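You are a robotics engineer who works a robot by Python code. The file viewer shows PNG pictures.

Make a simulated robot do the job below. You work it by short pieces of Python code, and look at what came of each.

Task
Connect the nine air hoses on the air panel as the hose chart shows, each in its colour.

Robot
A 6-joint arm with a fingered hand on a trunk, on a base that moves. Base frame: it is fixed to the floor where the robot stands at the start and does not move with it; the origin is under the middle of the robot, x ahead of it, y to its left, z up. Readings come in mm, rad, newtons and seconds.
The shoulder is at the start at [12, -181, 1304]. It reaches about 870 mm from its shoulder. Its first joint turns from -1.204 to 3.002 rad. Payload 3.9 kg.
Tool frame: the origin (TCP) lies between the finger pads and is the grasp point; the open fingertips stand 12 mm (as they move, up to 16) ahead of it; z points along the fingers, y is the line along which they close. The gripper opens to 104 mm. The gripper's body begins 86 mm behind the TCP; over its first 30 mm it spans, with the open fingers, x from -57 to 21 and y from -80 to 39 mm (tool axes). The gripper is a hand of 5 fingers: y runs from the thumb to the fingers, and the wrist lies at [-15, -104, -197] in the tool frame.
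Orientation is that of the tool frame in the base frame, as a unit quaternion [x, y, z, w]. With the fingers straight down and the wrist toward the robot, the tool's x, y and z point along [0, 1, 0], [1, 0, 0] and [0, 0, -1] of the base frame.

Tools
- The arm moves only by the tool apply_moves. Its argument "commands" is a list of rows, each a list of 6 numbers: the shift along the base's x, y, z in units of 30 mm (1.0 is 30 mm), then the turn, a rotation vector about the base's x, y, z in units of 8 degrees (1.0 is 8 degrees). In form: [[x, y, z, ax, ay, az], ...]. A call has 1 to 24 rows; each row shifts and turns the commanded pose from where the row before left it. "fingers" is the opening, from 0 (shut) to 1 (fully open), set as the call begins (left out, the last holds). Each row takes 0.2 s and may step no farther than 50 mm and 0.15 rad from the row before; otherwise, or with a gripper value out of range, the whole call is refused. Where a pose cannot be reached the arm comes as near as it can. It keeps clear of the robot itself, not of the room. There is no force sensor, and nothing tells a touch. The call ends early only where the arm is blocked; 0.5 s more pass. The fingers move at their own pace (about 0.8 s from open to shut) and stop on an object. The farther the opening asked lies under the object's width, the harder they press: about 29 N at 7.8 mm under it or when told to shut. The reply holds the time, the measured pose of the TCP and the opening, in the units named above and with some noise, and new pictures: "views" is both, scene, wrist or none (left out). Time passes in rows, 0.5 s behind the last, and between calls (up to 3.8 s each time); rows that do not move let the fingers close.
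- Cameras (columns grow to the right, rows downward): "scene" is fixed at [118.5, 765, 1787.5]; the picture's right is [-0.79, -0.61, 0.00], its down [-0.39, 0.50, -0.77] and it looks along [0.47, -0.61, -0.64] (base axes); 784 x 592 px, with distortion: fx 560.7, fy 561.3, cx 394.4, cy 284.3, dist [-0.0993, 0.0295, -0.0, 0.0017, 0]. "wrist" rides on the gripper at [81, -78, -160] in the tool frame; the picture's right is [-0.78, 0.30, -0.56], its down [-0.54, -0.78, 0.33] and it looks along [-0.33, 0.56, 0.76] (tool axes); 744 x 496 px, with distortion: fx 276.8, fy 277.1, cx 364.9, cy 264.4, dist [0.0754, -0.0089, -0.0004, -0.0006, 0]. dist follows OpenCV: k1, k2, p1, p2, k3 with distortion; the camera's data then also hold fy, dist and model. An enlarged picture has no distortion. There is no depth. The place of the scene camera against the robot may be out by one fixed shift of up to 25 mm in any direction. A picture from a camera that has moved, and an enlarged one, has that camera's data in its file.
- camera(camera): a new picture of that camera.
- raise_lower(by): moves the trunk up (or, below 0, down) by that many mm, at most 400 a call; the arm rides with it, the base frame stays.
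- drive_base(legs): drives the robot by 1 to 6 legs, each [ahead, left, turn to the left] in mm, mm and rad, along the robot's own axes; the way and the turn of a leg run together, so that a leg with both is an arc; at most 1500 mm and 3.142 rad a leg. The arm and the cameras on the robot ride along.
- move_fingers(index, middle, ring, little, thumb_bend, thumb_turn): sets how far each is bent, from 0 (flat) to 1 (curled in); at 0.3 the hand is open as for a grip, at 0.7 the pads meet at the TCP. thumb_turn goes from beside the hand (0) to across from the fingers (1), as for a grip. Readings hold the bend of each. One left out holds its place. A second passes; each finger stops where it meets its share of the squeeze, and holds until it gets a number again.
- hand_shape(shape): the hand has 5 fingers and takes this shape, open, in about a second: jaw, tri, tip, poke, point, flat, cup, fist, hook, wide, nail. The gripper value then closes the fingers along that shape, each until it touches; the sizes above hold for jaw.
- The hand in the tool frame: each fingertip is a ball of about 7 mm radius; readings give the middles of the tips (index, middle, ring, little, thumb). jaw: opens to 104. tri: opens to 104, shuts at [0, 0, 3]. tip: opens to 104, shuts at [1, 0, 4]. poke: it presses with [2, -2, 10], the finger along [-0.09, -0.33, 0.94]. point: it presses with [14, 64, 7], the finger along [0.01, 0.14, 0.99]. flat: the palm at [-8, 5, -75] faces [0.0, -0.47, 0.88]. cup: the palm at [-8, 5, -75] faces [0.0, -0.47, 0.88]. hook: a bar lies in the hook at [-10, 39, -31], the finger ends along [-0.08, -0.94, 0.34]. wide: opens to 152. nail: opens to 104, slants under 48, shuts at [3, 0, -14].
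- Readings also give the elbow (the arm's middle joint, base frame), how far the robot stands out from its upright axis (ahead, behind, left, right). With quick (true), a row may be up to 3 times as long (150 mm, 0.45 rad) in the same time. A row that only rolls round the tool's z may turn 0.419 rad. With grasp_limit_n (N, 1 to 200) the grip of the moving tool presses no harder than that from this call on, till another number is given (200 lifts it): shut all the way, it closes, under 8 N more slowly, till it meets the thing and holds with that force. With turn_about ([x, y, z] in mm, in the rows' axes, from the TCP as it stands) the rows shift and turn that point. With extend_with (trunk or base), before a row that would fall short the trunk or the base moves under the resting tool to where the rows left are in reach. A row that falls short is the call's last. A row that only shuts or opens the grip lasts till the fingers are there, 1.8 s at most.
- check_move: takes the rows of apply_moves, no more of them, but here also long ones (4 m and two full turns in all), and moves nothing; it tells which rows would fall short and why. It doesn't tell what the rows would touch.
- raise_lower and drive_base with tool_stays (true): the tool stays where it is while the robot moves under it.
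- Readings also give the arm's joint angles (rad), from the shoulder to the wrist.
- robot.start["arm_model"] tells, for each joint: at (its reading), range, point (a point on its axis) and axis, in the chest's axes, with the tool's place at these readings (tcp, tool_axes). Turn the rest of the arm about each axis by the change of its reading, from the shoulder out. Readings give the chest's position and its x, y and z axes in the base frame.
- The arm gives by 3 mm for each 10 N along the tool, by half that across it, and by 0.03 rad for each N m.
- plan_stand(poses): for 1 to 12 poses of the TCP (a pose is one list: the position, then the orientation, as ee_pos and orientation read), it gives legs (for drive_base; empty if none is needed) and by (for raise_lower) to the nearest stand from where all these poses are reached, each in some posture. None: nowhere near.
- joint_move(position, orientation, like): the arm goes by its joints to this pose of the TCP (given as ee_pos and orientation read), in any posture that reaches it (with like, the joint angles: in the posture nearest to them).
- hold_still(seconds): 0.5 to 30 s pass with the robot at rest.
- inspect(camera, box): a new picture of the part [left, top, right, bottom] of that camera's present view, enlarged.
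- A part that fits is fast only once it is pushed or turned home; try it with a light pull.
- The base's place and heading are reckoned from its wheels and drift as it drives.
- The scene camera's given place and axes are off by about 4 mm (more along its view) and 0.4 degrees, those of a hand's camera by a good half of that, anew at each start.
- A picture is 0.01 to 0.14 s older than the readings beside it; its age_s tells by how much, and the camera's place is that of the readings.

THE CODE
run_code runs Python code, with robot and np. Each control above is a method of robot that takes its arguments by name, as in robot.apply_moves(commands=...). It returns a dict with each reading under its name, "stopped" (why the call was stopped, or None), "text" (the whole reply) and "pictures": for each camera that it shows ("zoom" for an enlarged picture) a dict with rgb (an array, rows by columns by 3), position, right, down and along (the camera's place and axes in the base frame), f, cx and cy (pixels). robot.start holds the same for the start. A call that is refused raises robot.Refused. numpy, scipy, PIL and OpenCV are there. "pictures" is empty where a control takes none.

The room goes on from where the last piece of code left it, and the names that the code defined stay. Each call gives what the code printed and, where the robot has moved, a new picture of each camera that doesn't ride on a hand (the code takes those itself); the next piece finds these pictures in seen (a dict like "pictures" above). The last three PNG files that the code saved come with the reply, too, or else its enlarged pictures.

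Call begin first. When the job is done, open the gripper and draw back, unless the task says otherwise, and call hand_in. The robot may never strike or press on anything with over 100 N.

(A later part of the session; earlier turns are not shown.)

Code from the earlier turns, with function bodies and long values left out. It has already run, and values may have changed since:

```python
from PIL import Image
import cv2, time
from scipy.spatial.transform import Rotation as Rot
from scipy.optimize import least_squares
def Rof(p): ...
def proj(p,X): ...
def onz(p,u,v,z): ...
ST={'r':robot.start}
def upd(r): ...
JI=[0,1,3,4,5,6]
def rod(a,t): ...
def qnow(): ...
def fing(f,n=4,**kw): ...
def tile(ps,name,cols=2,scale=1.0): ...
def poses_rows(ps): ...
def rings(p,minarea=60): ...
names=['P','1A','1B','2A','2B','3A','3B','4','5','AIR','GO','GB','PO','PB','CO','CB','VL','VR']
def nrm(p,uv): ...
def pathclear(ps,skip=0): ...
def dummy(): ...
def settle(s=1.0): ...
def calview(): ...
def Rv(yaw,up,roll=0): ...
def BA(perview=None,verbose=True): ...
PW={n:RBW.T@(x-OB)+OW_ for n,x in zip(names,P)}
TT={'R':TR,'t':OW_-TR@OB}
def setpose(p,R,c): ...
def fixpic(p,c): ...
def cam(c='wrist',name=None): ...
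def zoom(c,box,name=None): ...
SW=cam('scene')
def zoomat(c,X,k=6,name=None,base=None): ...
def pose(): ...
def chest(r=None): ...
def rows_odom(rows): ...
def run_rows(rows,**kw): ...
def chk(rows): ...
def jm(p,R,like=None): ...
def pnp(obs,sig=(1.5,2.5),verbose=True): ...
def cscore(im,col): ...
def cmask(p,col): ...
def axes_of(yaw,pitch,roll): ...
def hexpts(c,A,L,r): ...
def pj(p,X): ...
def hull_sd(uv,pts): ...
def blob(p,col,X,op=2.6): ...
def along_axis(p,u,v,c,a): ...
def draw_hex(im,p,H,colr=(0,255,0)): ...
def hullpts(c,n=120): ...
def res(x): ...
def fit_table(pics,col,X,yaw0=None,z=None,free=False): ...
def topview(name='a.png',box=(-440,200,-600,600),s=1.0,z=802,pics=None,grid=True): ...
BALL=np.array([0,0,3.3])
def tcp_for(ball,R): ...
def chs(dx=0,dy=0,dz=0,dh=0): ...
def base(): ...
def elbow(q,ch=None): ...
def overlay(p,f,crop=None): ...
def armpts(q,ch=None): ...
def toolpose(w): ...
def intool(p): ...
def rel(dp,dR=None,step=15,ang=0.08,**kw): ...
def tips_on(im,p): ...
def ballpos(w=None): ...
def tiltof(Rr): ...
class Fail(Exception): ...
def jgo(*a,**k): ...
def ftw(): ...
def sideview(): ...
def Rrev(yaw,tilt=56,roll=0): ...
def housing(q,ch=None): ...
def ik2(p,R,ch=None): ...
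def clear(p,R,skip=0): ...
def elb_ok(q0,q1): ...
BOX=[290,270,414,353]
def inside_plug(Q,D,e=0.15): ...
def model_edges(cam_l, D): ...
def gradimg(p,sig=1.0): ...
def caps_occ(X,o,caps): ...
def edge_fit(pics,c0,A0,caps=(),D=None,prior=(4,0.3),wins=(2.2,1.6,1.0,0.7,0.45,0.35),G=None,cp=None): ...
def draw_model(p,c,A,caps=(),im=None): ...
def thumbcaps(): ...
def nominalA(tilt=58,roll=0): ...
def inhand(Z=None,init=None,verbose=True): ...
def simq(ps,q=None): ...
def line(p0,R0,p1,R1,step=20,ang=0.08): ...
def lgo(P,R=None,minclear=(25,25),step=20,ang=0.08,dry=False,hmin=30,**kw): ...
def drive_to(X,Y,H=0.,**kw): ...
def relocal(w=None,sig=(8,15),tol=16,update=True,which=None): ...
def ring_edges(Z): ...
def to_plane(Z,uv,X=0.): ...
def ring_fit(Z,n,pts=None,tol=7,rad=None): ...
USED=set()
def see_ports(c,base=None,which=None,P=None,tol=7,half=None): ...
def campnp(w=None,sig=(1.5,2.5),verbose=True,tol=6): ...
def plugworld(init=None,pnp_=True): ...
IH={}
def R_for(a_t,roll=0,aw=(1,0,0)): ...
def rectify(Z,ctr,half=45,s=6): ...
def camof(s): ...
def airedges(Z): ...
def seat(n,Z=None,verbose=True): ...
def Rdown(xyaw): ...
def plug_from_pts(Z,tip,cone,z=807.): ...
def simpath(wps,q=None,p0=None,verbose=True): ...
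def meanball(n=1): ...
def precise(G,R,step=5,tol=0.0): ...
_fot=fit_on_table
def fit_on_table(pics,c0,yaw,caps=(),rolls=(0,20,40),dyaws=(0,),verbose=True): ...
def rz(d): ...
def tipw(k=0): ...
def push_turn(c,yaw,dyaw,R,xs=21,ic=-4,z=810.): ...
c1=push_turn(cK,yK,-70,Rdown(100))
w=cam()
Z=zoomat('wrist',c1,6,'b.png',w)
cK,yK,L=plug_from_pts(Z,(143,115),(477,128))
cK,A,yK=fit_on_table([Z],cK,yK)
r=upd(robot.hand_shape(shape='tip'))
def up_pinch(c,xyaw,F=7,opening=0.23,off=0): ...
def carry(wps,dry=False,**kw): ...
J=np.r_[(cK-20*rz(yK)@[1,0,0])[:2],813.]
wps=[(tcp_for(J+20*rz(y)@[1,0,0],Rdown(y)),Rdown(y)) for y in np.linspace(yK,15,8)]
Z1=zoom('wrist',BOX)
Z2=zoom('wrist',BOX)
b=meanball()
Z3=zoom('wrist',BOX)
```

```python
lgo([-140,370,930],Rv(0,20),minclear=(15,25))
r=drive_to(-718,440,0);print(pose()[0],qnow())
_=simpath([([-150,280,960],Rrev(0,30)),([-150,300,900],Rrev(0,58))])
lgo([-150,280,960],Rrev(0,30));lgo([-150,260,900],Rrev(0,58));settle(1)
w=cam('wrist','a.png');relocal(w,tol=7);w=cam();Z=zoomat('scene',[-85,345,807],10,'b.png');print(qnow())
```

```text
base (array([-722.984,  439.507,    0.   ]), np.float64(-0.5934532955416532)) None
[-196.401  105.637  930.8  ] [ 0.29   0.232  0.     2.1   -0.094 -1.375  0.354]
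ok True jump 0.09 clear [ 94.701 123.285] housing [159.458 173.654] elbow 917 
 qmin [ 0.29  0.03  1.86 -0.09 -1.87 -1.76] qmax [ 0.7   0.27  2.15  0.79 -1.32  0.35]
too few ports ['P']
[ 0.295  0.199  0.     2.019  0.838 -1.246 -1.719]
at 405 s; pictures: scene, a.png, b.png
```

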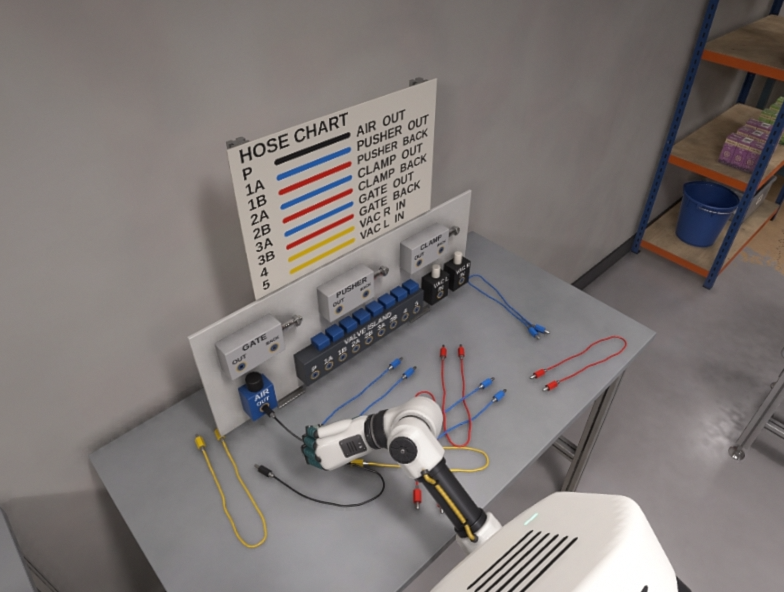

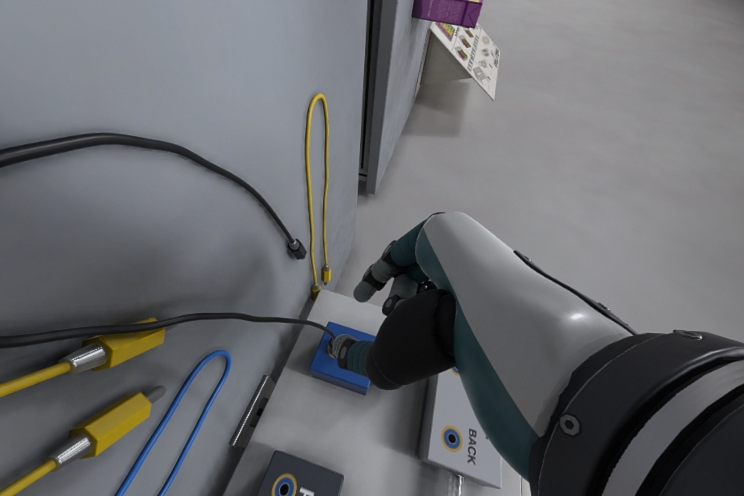

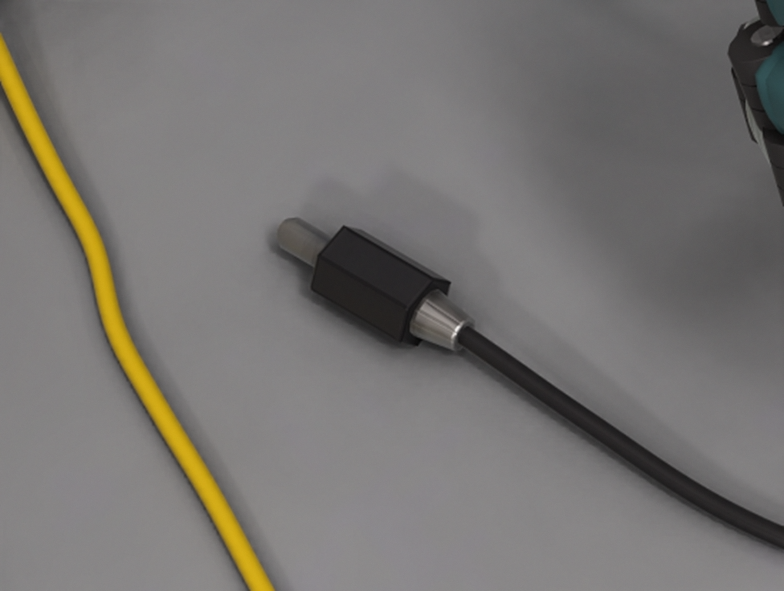

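```python
HANDPOLY=np.array([(425,215),(465,213),(515,252),(635,335),(750,340),(750,500),(530,500),(470,400),(455,368),(385,390),(345,365),(345,340),(385,325),(385,255)],np.float32)
def see_ports(c,base=None,which=None,P=None,tol=7,half=None):
    base=base or cam(c);H,W=base['rgb'].shape[:2];res={};todo=[]
    for n in (which or names):
        cc=(PW[n]-base['position'])@Rof(base)
        if n in USED or cc[2]<50 or np.hypot(*cc[:2])/cc[2]>1.5 or np.linalg.norm(cc)>560: continue
        u=proj(base,PW[n])
        if 3<u[0]<W-3 and 3<u[1]<H-3 and not (c=='wrist' and cv2.pointPolygonTest(HANDPOLY,(float(u[0]),float(u[1])),True)>3): todo.append((n,u))
    hw,hh=W/12,H/12
    while todo:
        u0=todo[0][1];grp=list(todo)
        while True:
            us=np.array([t[1] for t in grp])
            if np.ptp(us[:,0])<2*hw-26 and np.ptp(us[:,1])<2*hh-26: break
            grp.pop(int(np.argmax(np.linalg.norm(us-u0,axis=1))))
        m=np.clip((us.min(0)+us.max(0))/2,[hw,hh],[W-hw,H-hh]);Z=zoom(c,[m[0]-hw,m[1]-hh,m[0]+hw,m[1]+hh]);pts=ring_edges(Z)
        for n,_ in grp:
            o=ring_fit(Z,n,pts,tol)
            if o: res[n]=o
        todo=[t for t in todo if t[0] not in [g[0] for g in grp]]
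    return res
def relocal(w=None,sig=(6,8),tol=10,update=True,which=None):
    w=w or cam();ob=see_ports('wrist',w,tol=tol,which=which)
    if len(ob)<2: print('too few ports',list(ob));return None
    R0_,c0=Rof(w),np.array(w['position'])
    def res(x):
        R=Rot.from_rotvec(x[3:]/1000).as_matrix()@R0_;c=c0+x[:3];out=[]
        for n,o in ob.items():
            X=R.T@(PW[n]-c);out+=list((X[:2]/X[2]-o['xy'])*277/(0.06 if o['cov']>0.7 else 0.2))
        return np.r_[out,x[:3]/[sig[0],sig[0],1.5],x[3:]/[2.5,2.5,sig[1]]]
    s=least_squares(res,np.zeros(6),loss='soft_l1',f_scale=2);x=s.x;print('relocal',list(ob),x.round(1),'cost %.1f'%s.cost)
    if update and s.cost<15+len(ob):
        Rz=Rot.from_euler('z',x[5]/1000).as_matrix();TT['R']=Rz@TT['R'];TT['t']=Rz@(TT['t']-c0)+c0+[x[0],x[1],0]
    return Rot.from_rotvec(x[3:]/1000).as_matrix()@R0_,c0+x[:3]
relocal()
cK,yK,L=plug_from_pts(Z,(283,229),(462,336));cK,A,yK=fit_on_table([Z],cK,yK);print(cK,yK)
def rev_hover(c,yaw,tilt=58,opening=0.25,back=2.0,hmin=18):
    R=Rrev(yaw,tilt);a=rz(yaw)@[1,0,0];G=np.r_[(c-back*a)[:2],807.2]
    lgo(tcp_for(G+[0,0,30],R),R,minclear=(15,15),fingers=opening,hmin=hmin);settle(0.5)
    precise(G+[0,0,16],R,step=8);settle(0.5)
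    w=cam();Z=zoomat('wrist',c+[0,0,6],6,None,w);p,Rr=toolpose(w)
    caps=[(p+Rr@(np.array(ST['r']['fingertips'][4])+np.array([0,-9.5,-20])*s),9) for s in (0,.5,1)]
    c2,A2,y2=_fot([Z],c,yaw,caps,rolls=(0,));o=np.array(Z['position']);d=(c2-o)/np.linalg.norm(c2-o);e=(c2-c);e-=d*(e@d);print(' wrist offset',e)
    return G,R,e,draw_model(Z,c2,A2,caps),p+Rr@BALL
def rev_close(d,F=20):
    r=rel(d,step=4);b=meanball();r=fing(0,3,grasp_limit_n=5);w5=r['width']
    r=rel([0,0,8],step=4);r=fing(0,2,grasp_limit_n=12);r=fing(0,2,grasp_limit_n=F);print('ball z %.1f widths'%b[2],w5,r['width'])
    c,A,im=inhand();IH['c'],IH['A']=c,A;return im
G,R,e,im,b=rev_hover(cK,yK);Image.fromarray(im).save('a.png');print(G,b,qnow())
```

```text
relocal ['P', 'GB'] [-0.2  2.2 -0.9  3.6  0.8  1.5] cost 1.3
plug [-81.483 346.366 806.852] yaw 16.8 pitch 0.1 score 135/172
[-81.591 346.406 807.024] 16.816807368374395
plug [-81.691 347.372 806.187] yaw 17.0 pitch -0.4 score 134/157
 wrist offset [-0.615  0.535 -0.715]
[-83.506 345.828 807.2  ] [-84.183 347.748 822.23 ] [ 0.529  0.044  0.     1.484  0.986 -1.292 -2.199]
at 409 s; pictures: scene, a.png
```

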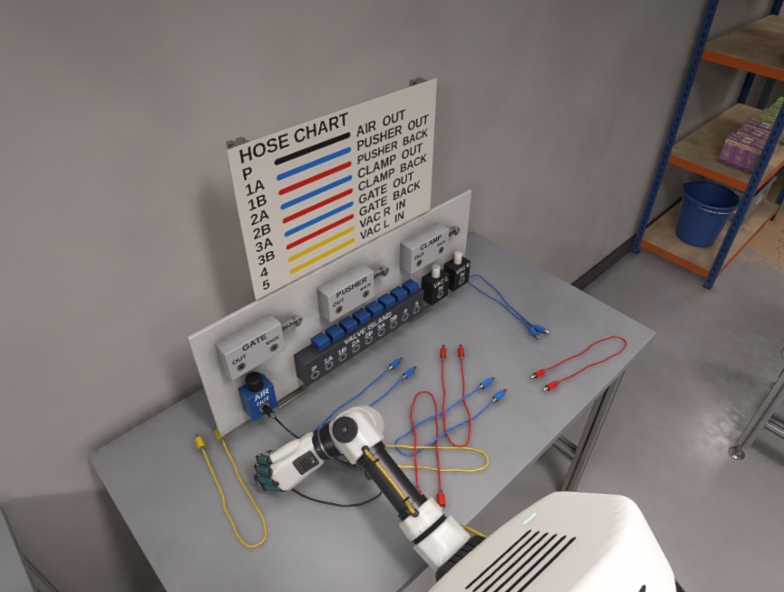

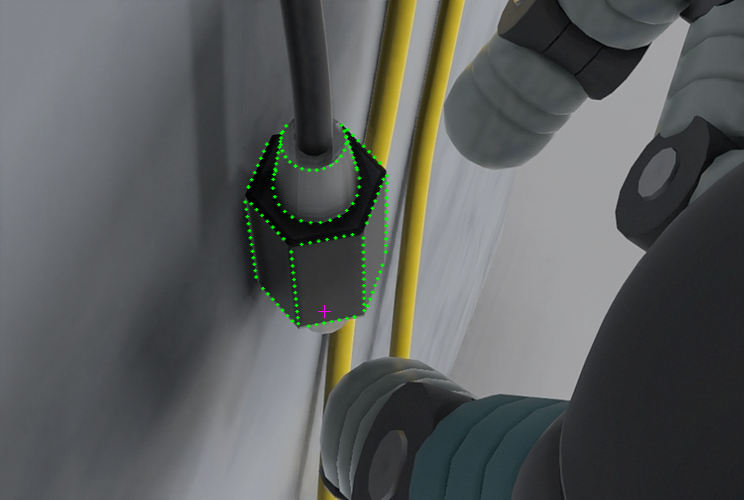

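```python
im=rev_close(G+e-b+[0,0,-0.3]);Image.fromarray(im).save('a.png')
```

```text
ball z 807.5 widths 13.2 10.7
inhand c [-0.159  0.077  5.156] tilt 57.2 yaw -2.4 tip [-14.226  -0.997  26.995] score 104/117
at 414 s; pictures: scene, a.png
```

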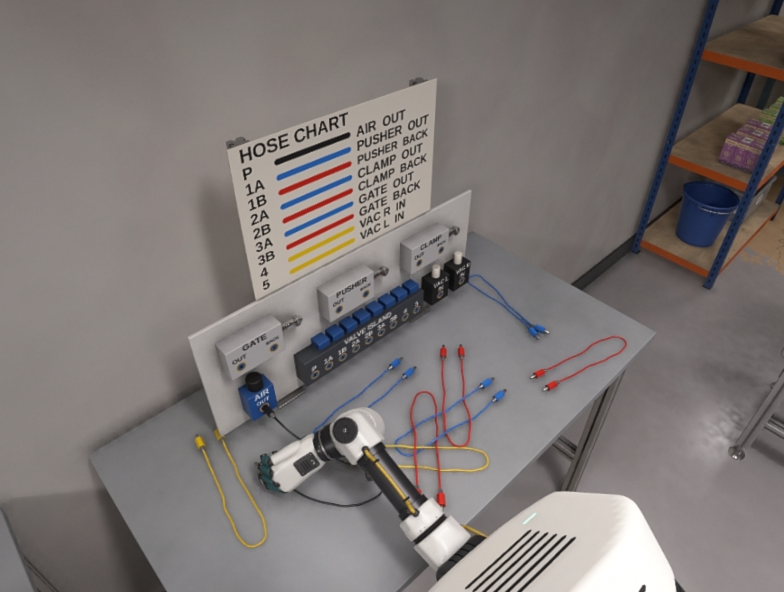

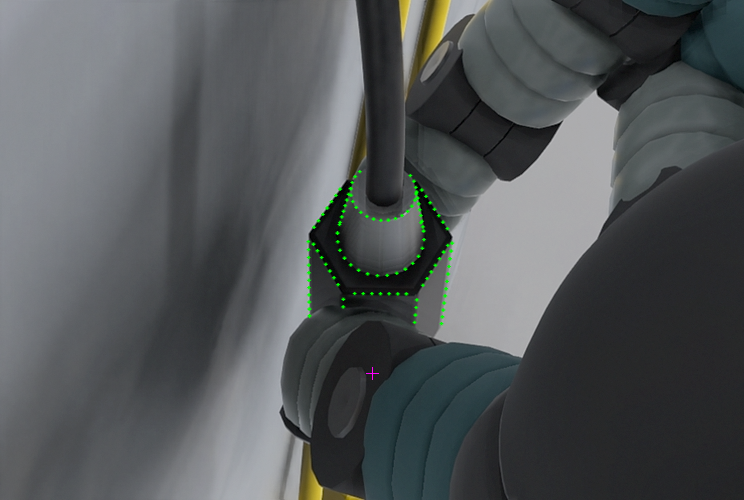

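```python
def inhand_track(verbose=True):
    Z=zoom('wrist',BOX);c,A,im=inhand(Z,(IH['c'],IH['A']),False)
    f=edge_fit([intool(Z)],c,A,thumbcaps(),wins=(0.3,))
    if f[2]<0.66*f[3]: c,A,im=inhand(Z,None,False);f=edge_fit([intool(Z)],c,A,thumbcaps(),wins=(0.3,))
    IH['c'],IH['A'],IH['q']=c,A,f[2]/f[3];a=A[:,0];IH['tilt']=np.degrees(np.arctan2(a[2],-a[0]))
    if verbose: print('  inhand c',c.round(1),'tilt %.1f yaw %.1f q %.2f'%(IH['tilt'],np.degrees(np.arcsin(a[1])),IH['q']))
    return c,A,im
def plugworld(pnp_=True,verbose=True):
    w=cam();c,A,im=inhand_track(verbose)
    Rw,cw,ob=campnp(w,verbose=verbose) if pnp_ else (Rof(w),w['position'],{})
    p,Rr=toolpose(setpose(w,Rw,cw));tip=p+Rr@(c+26*A[:,0]);a=Rr@A[:,0]
    return dict(tip=tip,a=a,p=p,R=Rr,im=im,w=w,n=len(ob),bias=p-toolpose(w)[0])
def align_to(s,target):
    v=np.cross(s['a'],[1,0,0]);dR=Rot.from_rotvec(v).as_matrix();p1=target-dR@(s['tip']-s['p'])
    r=rel(p1-s['p'],dR,step=8)
    if r.get('stopped'): raise Fail('stopped')
def approach(n,roll=0,via=None):
    c,A=IH['c'],IH['A'];R=R_for(A[:,0],roll);tt=c+26*A[:,0]
    if via is not None: lgo(PW[n]+via-R@tt,R,minclear=(10,15),step=20)
    lgo(PW[n]+[-24,0,22]-R@tt,R,minclear=(20,12),step=15);settle(1)
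    s=plugworld();print('pre',(s['tip']-PW[n]).round(1),s['a'].round(3))
    if IH['q']<0.55 or IH['tilt']<40 or s['n']==0: raise Fail('bad view or grip')
    align_to(s,PW[n]+[-6,0,0]);settle(1)
    s2=plugworld();e=s2['tip']-PW[n];print('at6',e.round(1),s2['a'].round(3))
    if s2['n']>=1 and np.hypot(e[1],e[2])>0.6:
        rel([0,-e[1],-e[2]]);settle(0.7);s2=plugworld();e=s2['tip']-PW[n];print('at6b',e.round(1),s2['a'].round(3))
    if s2['n']==0: s2['tip']=PW[n]+[-6,0,0]
    return s2
rel([0,0,40],step=10);lgo([-130,330,930],Rrev(0,58),minclear=(10,25))
s2=approach('P',0,via=[-90,0,50]);tile([s2['im'],s2['w']],'a.png');print(qnow())
```

```text
inhand c [-0.9  0.3  5.5] tilt 56.3 yaw -1.3 q 0.86
  pnp {'P': 1.0, '1A': 1.0, '1B': 1.0} [ 1.3  1.4 -0.5  0.3  0.1  0.9] cost 1.5
pre [-21.7   1.4  23.3] [1.    0.019 0.019]
  inhand c [-0.2 -2.4  3.9] tilt 55.8 yaw -9.7 q 0.70
  pnp {'1A': 1.0, '1B': 1.0, 'GO': 1.0} [ 0.6  0.1 -0.8  2.  -1.4  1.9] cost 3.9
at6 [-7.8 -6.4  0.3] [ 0.99  -0.138  0.007]
  inhand c [-0.9  0.2  5.5] tilt 56.4 yaw -1.6 q 0.84
  pnp {'1A': 1.0, '1B': 1.0, 'GO': 1.0} [ 0.2 -0.1 -0.6  2.9 -1.9  2.5] cost 5.0
at6b [-5.5  6.1 -0.5] [ 1.     0.002 -0.002]
[ 0.681  0.375  0.     1.333  1.155 -1.192 -2.049]
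at 427 s; pictures: scene, a.png
```

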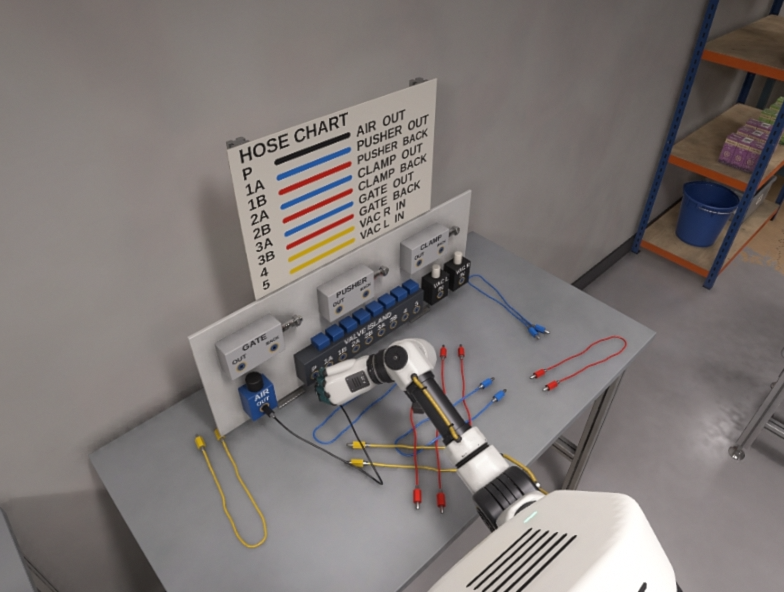

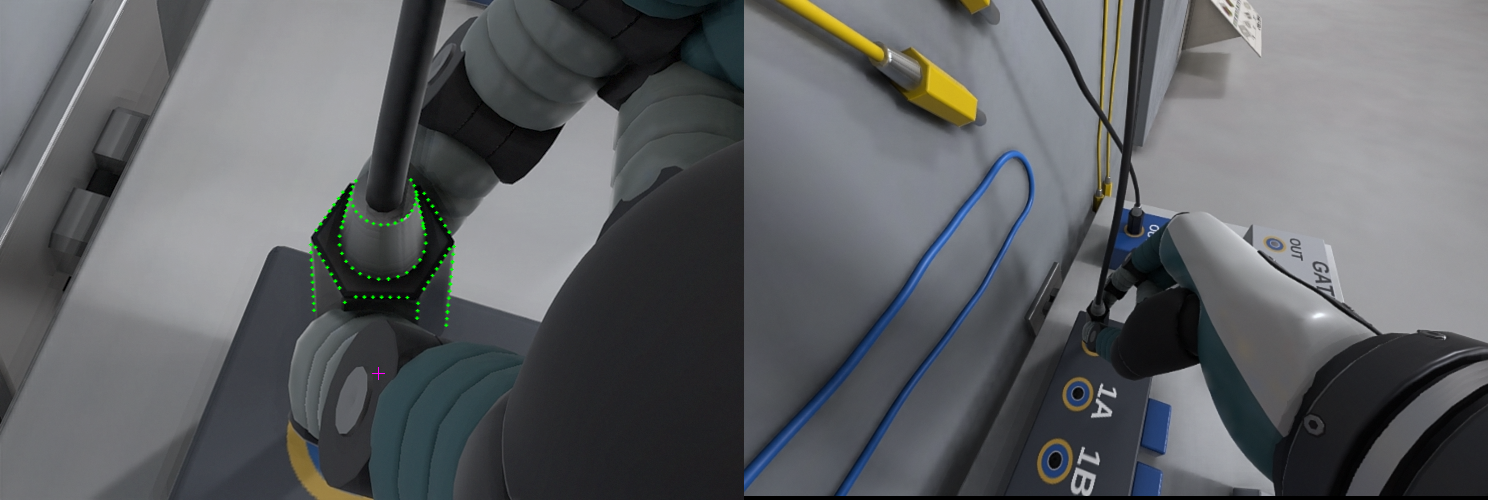

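```python
def inhand_track(verbose=True):
    Z=intool(zoom('wrist',BOX));G=[gradimg(Z)];caps=thumbcaps();c0,A0=IH['c'],IH['A']
    def run(c,A,w): 
        f=edge_fit([Z],c,A,caps,G=G,wins=w);return edge_fit([Z],f[0],f[1],caps,G=G,wins=(0.35,0.3),cp=np.array([0,0.3,4.5]))
    def q(f): return f[2]/f[3]
    F=[run(c0,A0,(0.6,0.45)),run(c0,A0,(1.2,0.8,0.5))]
    if max(map(q,F))<0.78:
        F+=[run(c0+d,A0@rod(np.array([1.,0,0]),np.radians(ro)),(1.3,0.9,0.5)) for d,ro in (([0,1,0],0),([0,-1,0],0),([1,0,0],0),([-1,0,0],0),([0,0,0],15),([0,0,0],-15),([0,0,0],30))]
    if max(map(q,F))<0.68:
        F+=[run(np.array([0,0.3,3.3])+nominalA(t)@[1.5,0,dz],nominalA(t,ro),(2.0,1.3,0.8,0.5)) for t in (57,48) for ro in (0,15,30,45) for dz in (-1.2,0.5)]
    f=max(F,key=q);c,A=f[:2];IH['c'],IH['A'],IH['q']=c,A,q(f);a=A[:,0];IH['tilt']=np.degrees(np.arctan2(a[2],-a[0]))
    if verbose: print('  inhand c',c.round(1),'tilt %.1f yaw %.1f q %.2f'%(IH['tilt'],np.degrees(np.arcsin(a[1])),IH['q']))
    return c,A,draw_model(Z,c,A,caps)
def centre(n,maxit=3):
    for k in range(maxit):
        s=plugworld();e=s['tip']-PW[n];print(' centre',e.round(1),s['a'].round(3))
        if s['n']==0 or (np.hypot(e[1],e[2])<0.6 and np.hypot(*s['a'][1:])<0.03): return s
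        align_to(s,PW[n]+[min(e[0],-5),0,0]);settle(0.7)
    return plugworld()
def push_home(n,s,extra=8.,F=26):
    x0=(s['tip']-PW[n])[0];cmd=x0;bias=s['bias'];log=[];ims=[]
    def depth():
        t=plugworld(False,False);e=t['tip']+bias-PW[n];log.append((round(cmd,1),*e.round(1),round(IH['tilt']),round(IH['q'],2)));ims.append(t['im'][80:440,220:560]);return e[0]
    for tgt in (5,11,17,14+extra):
        r=rel([tgt-cmd,0,0],step=2.5,**({'fingers':0.,'grasp_limit_n':F} if tgt==11 else {}));cmd=tgt;d=depth()
        if r.get('stopped') or (tgt==5 and d<0.8 and IH['q']>0.7) or (tgt==11 and d<3 and IH['q']>0.7):
            rel([-6-cmd,0,0],step=3);print(*log,sep='\n');tile(ims,'a.png',4,0.8);raise Fail('not entering')
    if d<12.3:
        rel([3,0,0],step=2);cmd+=3;d=depth()
    slip=(IH['c']-C0IH)@IH['A'][:,0] if False else 0
    rel([15.5-cmd,0,0],step=2.5);cmd=15.5;depth()
    print(*[' '.join('%6.2f'%v for v in l) for l in log],sep='\n');return ims
def release(n,opening=0.22,side=-25):
    fing(opening,3);rel([-10,0,12],step=5);rel([-40,side,50],step=15);settle(0.5);USED.add(n)
s=centre('P');ims=push_home('P',s);release('P');g,im=seat('P');g2,im2=seat('AIR');tile(ims+[im,im2],'a.png',4,0.8)
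```

```text
inhand c [-0.9  0.2  5.5] tilt 56.4 yaw -1.6 q 0.85
  pnp {'1A': 1.0, '1B': 1.0, 'GO': 1.0} [ 0.2 -0.1 -0.6  2.9 -1.9  2.5] cost 5.0
 centre [-5.5  6.1 -0.5] [ 1.     0.002 -0.002]
  inhand c [-0.8  0.3  5.6] tilt 56.7 yaw -1.8 q 0.86
  pnp {'1A': 1.0, '1B': 1.0, 'GO': 1.0} [ 0.1  0.3  0.2  2.1 -2.3  2.5] cost 4.4
 centre [-5.9  0.4 -0.6] [ 1.    -0.002 -0.008]
  inhand c [-0.8  0.2  5.6] tilt 56.7 yaw -1.8 q 0.83
  pnp {'1A': 1.0, '1B': 1.0, 'GO': 1.0} [-0.8 -0.8 -1.1  1.3 -1.2  1.6] cost 3.3
 centre [-6.  -0.7 -0.2] [ 1.    -0.002  0.004]
  inhand c [-0.7  0.2  5.5] tilt 56.7 yaw -1.8 q 0.84
  pnp {'1A': 1.0, '1B': 1.0, 'GO': 1.0} [ 1.2  0.1 -0.5  1.7 -1.4  1.6] cost 3.8
  5.00   5.20   1.00  -0.30  57.00   0.82
 11.00   9.10   0.80   0.50  56.00   0.79
 17.00  10.80  -0.70  -0.10  56.00   0.76
 22.00  14.70  -0.20  -1.20  56.00   0.74
 15.50  15.50   0.10  -0.80  57.00   0.78
seat P gap -0.64 roll 19 pitch -2.3 yaw 0.2 score 3.37
seat AIR gap 0.63 roll 12 pitch -0.2 yaw 1.3 score 4.26
at 440 s; pictures: scene, a.png
```

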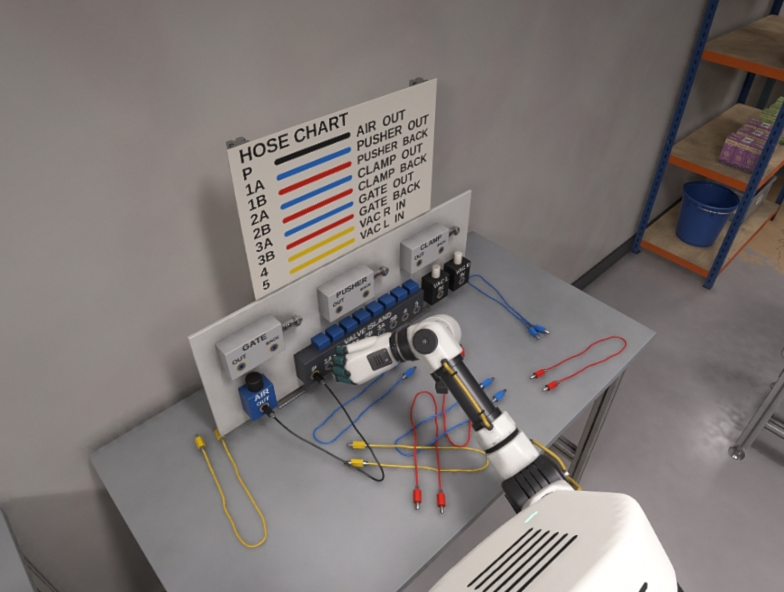

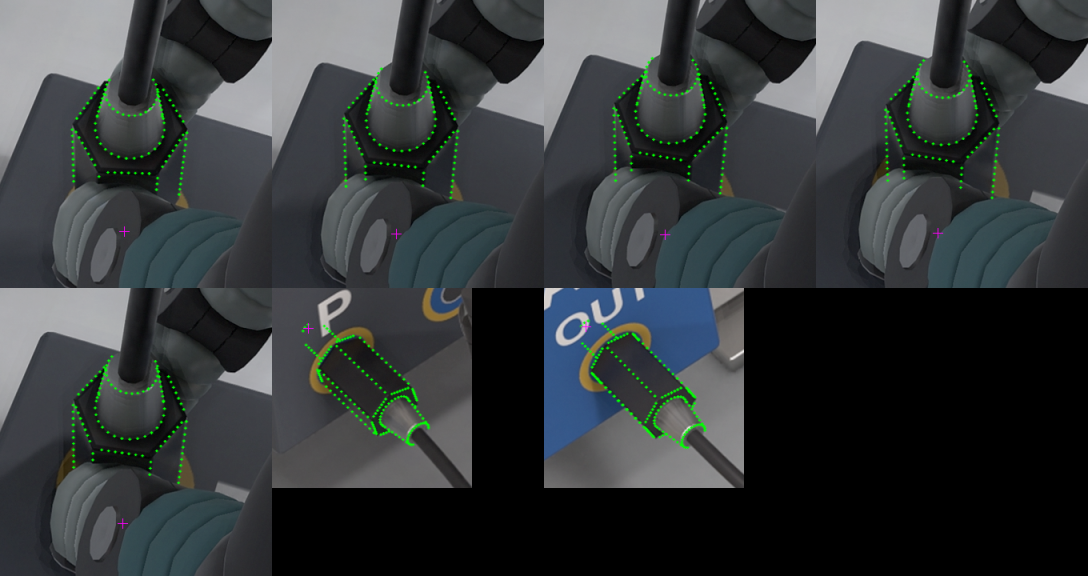

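```python
lgo([-150,100,960],Rrev(0,40))
r=drive_to(-718,290,0);settle(1);relocal()
lgo([-150,-120,1000],Rv(10,25));settle(0.5);relocal();print(qnow())
_=topview()
```

```text
base (array([-716.964,  287.679,    0.   ]), np.float64(-0.7392808106466906)) None
relocal ['1A', '1B', '2A', '2B', '3A', '3B', '4', '5', 'GO', 'GB'] [ 2.3  0.1 -0.3  0.3  0.4  4.5] cost 2.4
relocal ['1A', '1B', '2A', '2B', '3A', '3B', '4', '5', 'PO', 'PB', 'VR'] [-1.  -1.2 -0.6  1.9 -0.5  1.2] cost 2.4
[ 0.318  0.949  0.     1.937  0.899 -0.951  0.161]
at 450 s; pictures: scene, a.png
```

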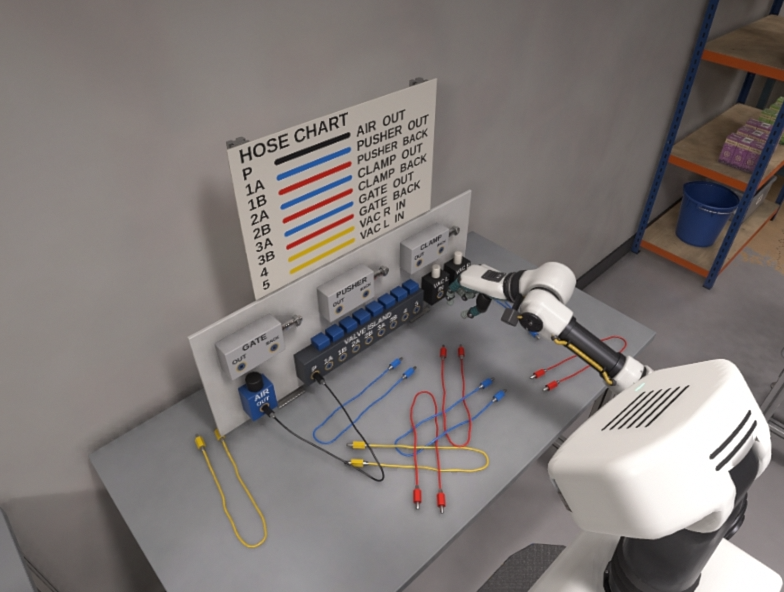

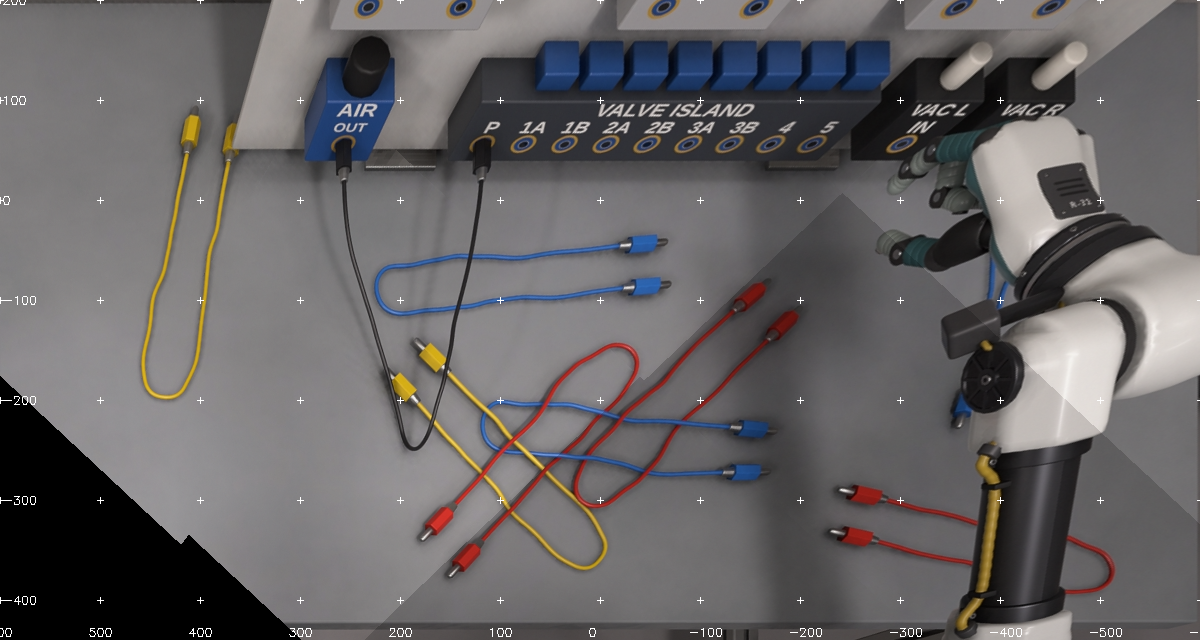

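```python
def find_plug(col,xy,yaw,cams=('scene',),show=None,search=True):
    X=np.r_[xy[:2],807.];pics=[zoomat(c,X,8 if c=='scene' else 6) for c in cams]
    if col!='k' and search:
        f=fit_table(pics[:1],col,X,yaw,z=807.);X=f['c'];yaw=f['yaw']
    c,A,yw=fit_on_table(pics,X,yaw,rolls=(0,30),dyaws=(0,-6,6));u=pj(pics[0],c)[0].astype(int)
    return c,yw,draw_model(pics[0],c,A)[max(u[1]-130,0):u[1]+130,max(u[0]-150,0):u[0]+150]
def put_down(opening=0.25,up=40):
    b=meanball();rel([0,0,809.5-b[2]],step=3);fing(opening,3);Z=zoom('wrist',BOX);rel([0,0,up],step=10);return Z
c,yw,im=find_plug('b',[-89,-41],-83);print(c,yw)
xy=yw+180
lgo([-120,-60,900],Rv(5,10))
wps=[(tcp_for([-100,-25,814],Rdown(xy+30)),Rdown(xy+30)),(tcp_for([-110,10,814],Rdown(xy+60)),Rdown(xy+60)),(tcp_for([-95,30,814],Rdown(182)),Rdown(182))]
_=simpath([(tcp_for(c,Rdown(xy)),Rdown(xy))]+wps)
G=up_pinch(c,xy);Z1=zoom('wrist',BOX)
rel([0,0,5],step=3);carry(wps);Z2=zoom('wrist',BOX);print(ST['r']['width'])
Z3=put_down();tile([Z1,Z2,Z3],'a.png',3,0.5)
lgo([-130,-60,930],Rrev(-20,45),minclear=(15,25))
```

```text
plug [-89.253 -40.42  806.898] yaw -85.8 pitch 0.6 score 151/190
[-89.37  -40.301 807.087] -85.81893787463876
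ok False jump 0.20 clear [ 0.387 21.413] housing [154.485  29.513] elbow 930 
 qmin [ 0.53  0.19  0.43  0.29 -1.71 -1.75] qmax [ 1.22  0.4   1.72  0.81 -1.28 -0.01]
pinch width 12.4
carry: ok False clear [ 5.694 21.413] housing [155.057  17.131] qmin [ 0.66  0.18  0.03  0.3  -1.68 -1.91] qmax [ 1.45  0.31  1.34  0.82 -1.29 -0.13] would fall short: row 15 (row 15: the arm is stretched; short by 5.0 mm and 0.087 rad; the last pose is in reach with the trunk moved by -50.0 mm; with extend_with the robot looks for a place from whi
Traceback (most recent call last):
  File "code90", line 16, in <module>
    rel([0,0,5],step=3);carry(wps);Z2=zoom('wrist',BOX);print(ST['r']['width'])
                        ~~~~~^^^^^
  File "code83", line 16, in carry
    raise Fail('carry')
Fail: carry
at 459 s; pictures: scene, 828_zoom.png, 841_zoom.png
```

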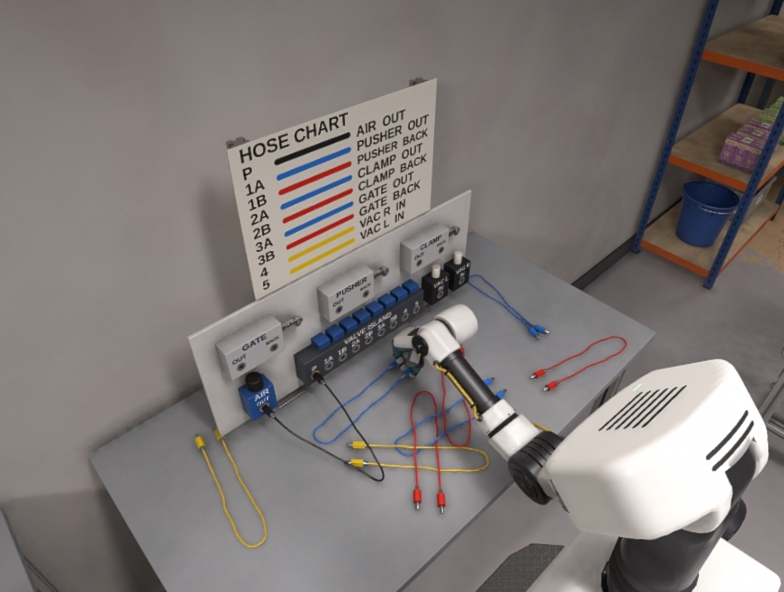

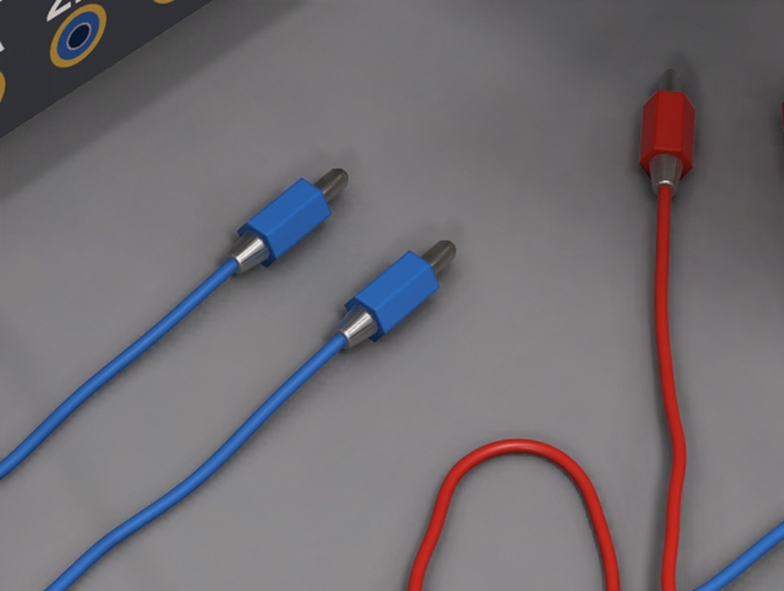

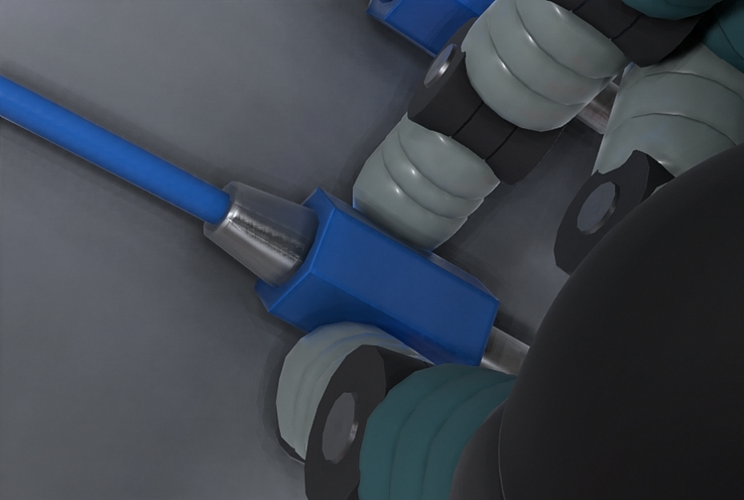

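```python
wps=[(tcp_for([-105,-25,814],Rdown(xy+30)),Rdown(xy+30)),(tcp_for([-122,10,814],Rdown(xy+60)),Rdown(xy+60)),(tcp_for([-115,35,814],Rdown(175)),Rdown(175))]
carry(wps);Z2=zoom('wrist',BOX);print(ST['r']['width'])
Z3=put_down();tile([Z2,Z3],'a.png',3,0.5)
lgo([-130,-60,930],Rrev(-20,45),minclear=(15,25))
```

```text
12.5
at 469 s; pictures: scene, a.png
```

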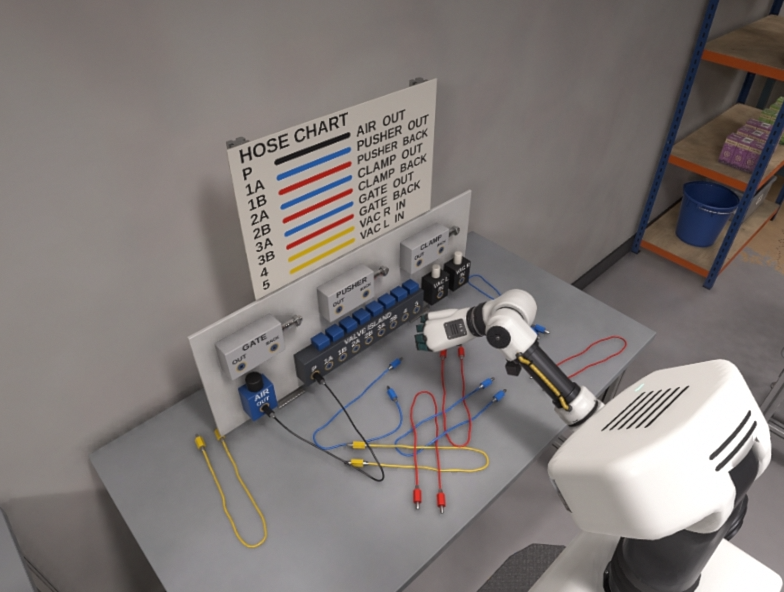

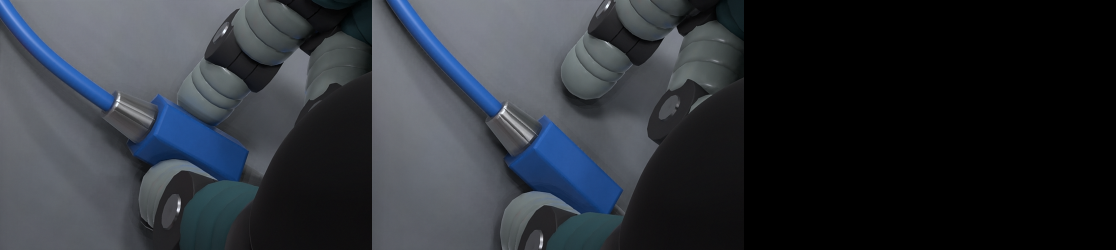

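```python
def rev_pick(col,xy,yaw,tilt=58,opening=0.25,cams=('scene',),known=None,**kw):
    c,yw,im0=known or find_plug(col,xy,yaw,cams)
    G,R,e,im1,b=rev_hover(c,yw,tilt,opening,**kw)
    if np.linalg.norm(e)>4.5: tile([im0,im1],'a.png');raise Fail('wrist and scene disagree')
    e[2]=np.clip(e[2],-1.5,1.5)
    im2=rev_close(G+e-b+[0,0,-0.3]);c,A,im2=inhand_track()
    out=[im0,im1[60:440,170:570],im2[60:440,170:570]]
    if IH['q']<0.6 or ST['r']['width']<7 or np.linalg.norm(c-[-1,0,5])>4.5: tile(out,'a.png',3);raise Fail('poor grip')
    return out
ims=rev_pick('b',onz(SW,392,394,807),-20)
rel([0,0,40],step=10)
s2=approach('1A',0,via=[-70,-10,45]);tile(ims+[s2['im'][60:440,170:570]],'a.png',4,0.9);print(qnow())
```

```text
plug [-110.327   30.038  806.833] yaw -18.2 pitch 0.6 score 141/168
plug [-111.322   29.492  807.195] yaw -17.8 pitch -0.3 score 128/158
 wrist offset [ 0.04  -0.617 -0.057]
ball z 806.5 widths 10.0 8.6
inhand c [-0.472 -1.307  5.25 ] tilt 57.7 yaw -2.4 tip [-14.356  -2.376  27.207] score 98/114
  inhand c [-0.4 -1.3  5.2] tilt 57.7 yaw -2.4 q 0.86
  inhand c [-0.8 -1.   5.5] tilt 57.0 yaw -2.1 q 0.88
  pnp {'1A': 1.0, '1B': 1.0, '2A': 1.0, 'GO': 1.0, 'PO': 0.7} [ 0.5  1.6 -0.1  0.5  2.1 -0.5] cost 4.4
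pre [-21.8   2.9  23.5] [1.    0.005 0.014]
  inhand c [-0.8 -1.1  5.4] tilt 56.9 yaw -2.4 q 0.85
  pnp {'1B': 1.0, '2A': 1.0, 'GO': 1.0} [ 1.7  1.2  0.2  2.3  1.7 -2.1] cost 2.6
at6 [-5.7 -0.6 -0.1] [ 1.    -0.01   0.001]
  inhand c [-0.7 -1.1  5.3] tilt 57.0 yaw -2.2 q 0.85
  pnp {'1B': 1.0, '2A': 1.0, 'GO': 1.0} [ 1.8  1.   0.   2.4  1.3 -1.6] cost 2.1
at6b [-6.2 -0.1 -0.1] [ 1.    -0.006  0.001]
[ 0.604  0.129  0.     1.513  0.873 -1.189 -1.932]
at 487 s; pictures: scene, a.png
```

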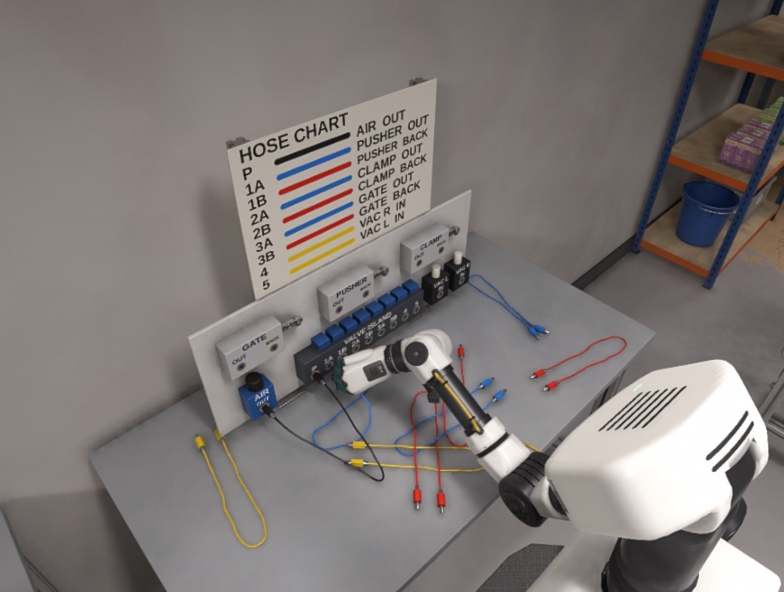

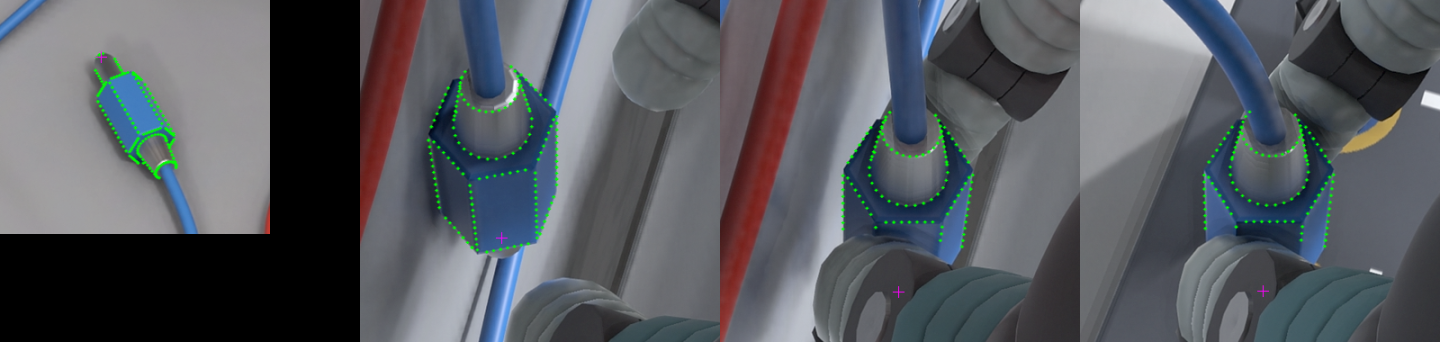

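```python
ims=push_home('1A',s2);release('1A',0.2);g,im=seat('1A');g2,im2=seat('P');tile([ims[-2],im,im2],'a.png',4,0.9)
```

```text
5.00   5.20  -1.10   0.40  57.00   0.86
 11.00   8.10  -1.70   0.60  55.00   0.83
 17.00   9.40  -0.80   0.20  55.00   0.82
 22.00  14.10  -1.70  -0.10  55.00   0.84
 15.50  14.40  -1.70  -0.30  55.00   0.84
seat 1A gap 1.04 roll 21 pitch -0.8 yaw -2.0 score 2.70
seat P gap -0.79 roll 19 pitch -3.1 yaw -0.2 score 3.34
at 496 s; pictures: scene, a.png
```

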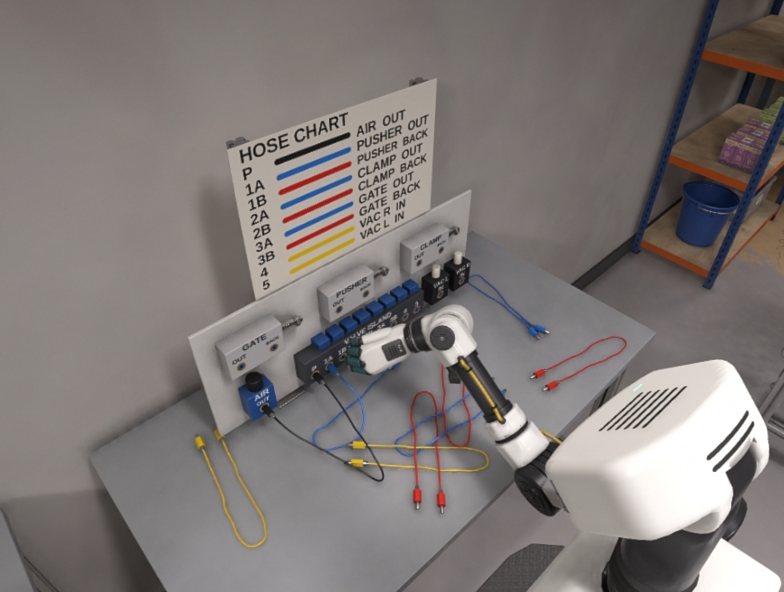

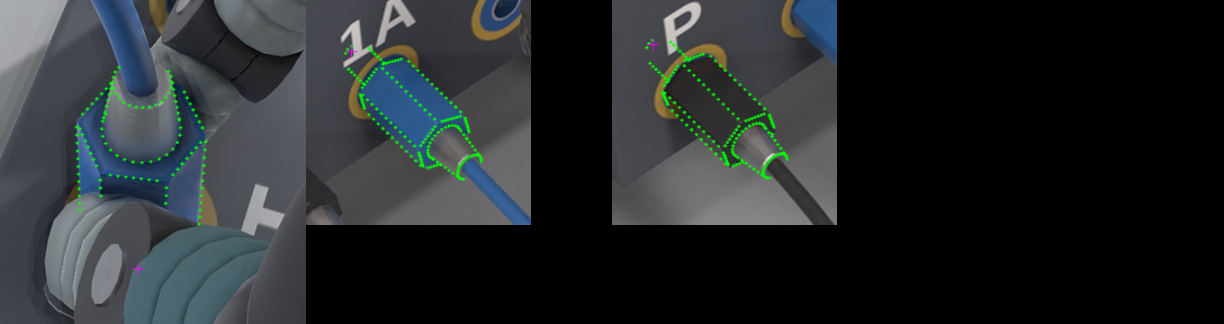

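```python
lgo([-150,-100,930],Rv(5,15))
c,yw,im=find_plug('b',[-47,-38],-88,cams=('scene',));print(c,yw)
xy=yw+180;R=rod(np.array([0,1.,0]),np.radians(-3))@Rdown(xy);print(R[:,2])
G=np.r_[c[0]-1.5,c[1],808.6]
wps=[(tcp_for([-80,-35,813],Rdown(xy+5)),Rdown(xy+5)),(tcp_for([-112,-5,813],Rdown(xy+40)),Rdown(xy+40)),(tcp_for([-115,10,813],Rdown(160)),Rdown(160))]
_=simpath([(tcp_for(G+[-25,0,25],R),R),(tcp_for(G,R),R)]+wps)
lgo(tcp_for(G+[-25,0,25],R),R,minclear=(10,15),fingers=0.22);settle(0.7)
precise(G+[-4,0,18],R,step=6);settle(0.5);print(ballpos())
tile([im,zoom('wrist',[260,230,446,354]),zoomat('scene',c+[10,0,40],5)],'a.png',3,0.7)
```

```text
plug [-47.237 -36.747 806.87 ] yaw -84.6 pitch 0.7 score 149/189
[-47.393 -36.6   807.104] -84.59074272963319
[ 0.052  0.    -0.999]
ok True jump 0.11 clear [0.607 7.239] housing [154.142  90.082] elbow 935 
 qmin [ 0.39  0.2   1.02  0.29 -1.68 -1.25] qmax [ 0.89  0.65  1.87  0.83 -1.15  0.11]
(array([-51.908, -37.429, 827.12 ]), array([-54.021, -37.43 , 826.305]))
at 505 s; pictures: scene, a.png
```

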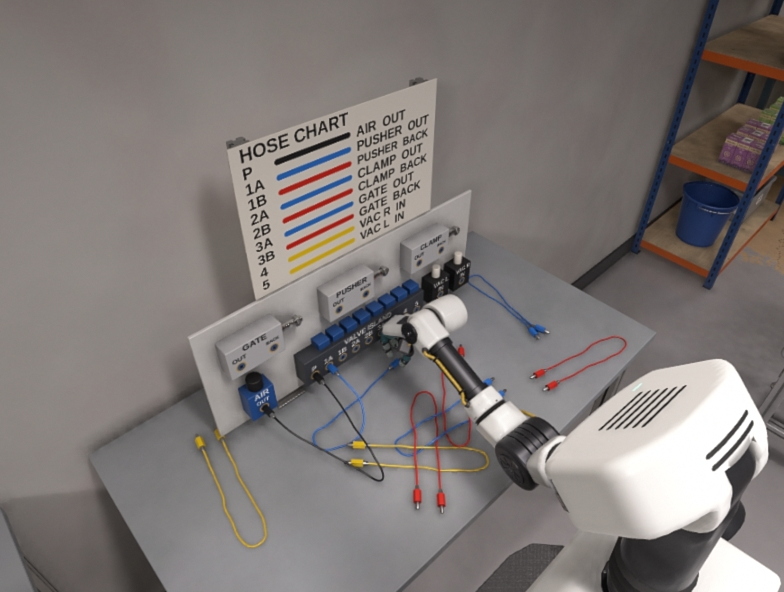

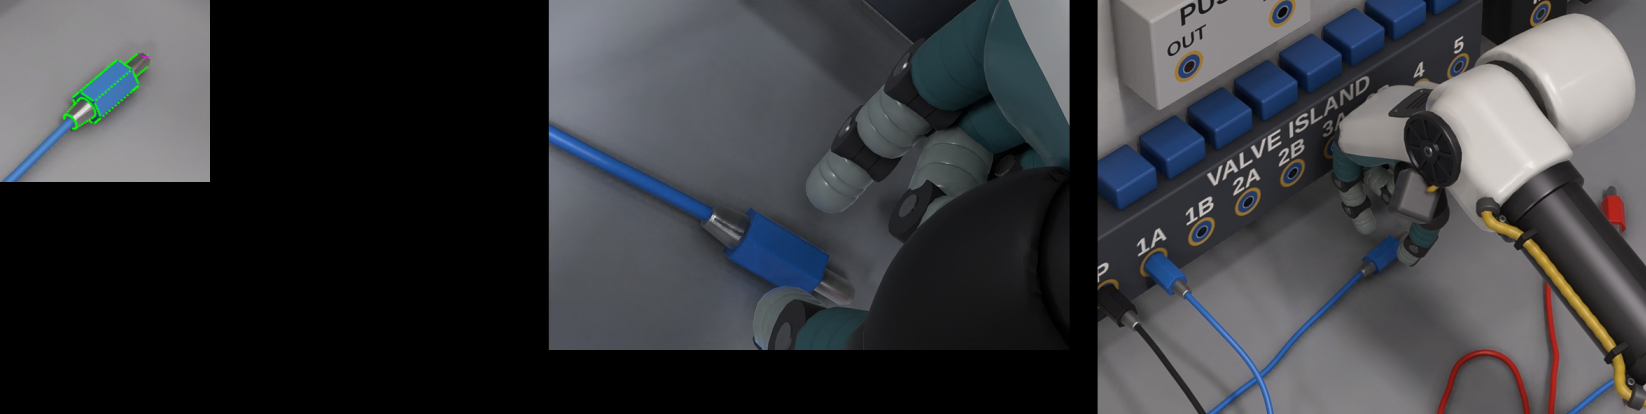

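```python
d=G-meanball();rel([d[0],d[1],-4],step=4);rel([0,0,d[2]+4],step=4)
r=fing(0,3,grasp_limit_n=7);print(r['width']);Z1=zoom('wrist',BOX)
rel([-6,0,3],step=3);carry(wps,pmin=5);Z2=zoom('wrist',BOX);print(ST['r']['width'])
Z3=put_down();tile([Z1,Z2,Z3],'a.png',3,0.5)
lgo([-130,-70,930],Rrev(-20,45),minclear=(15,25))
```

```text
9.0
5.7
at 519 s; pictures: scene, a.png
```

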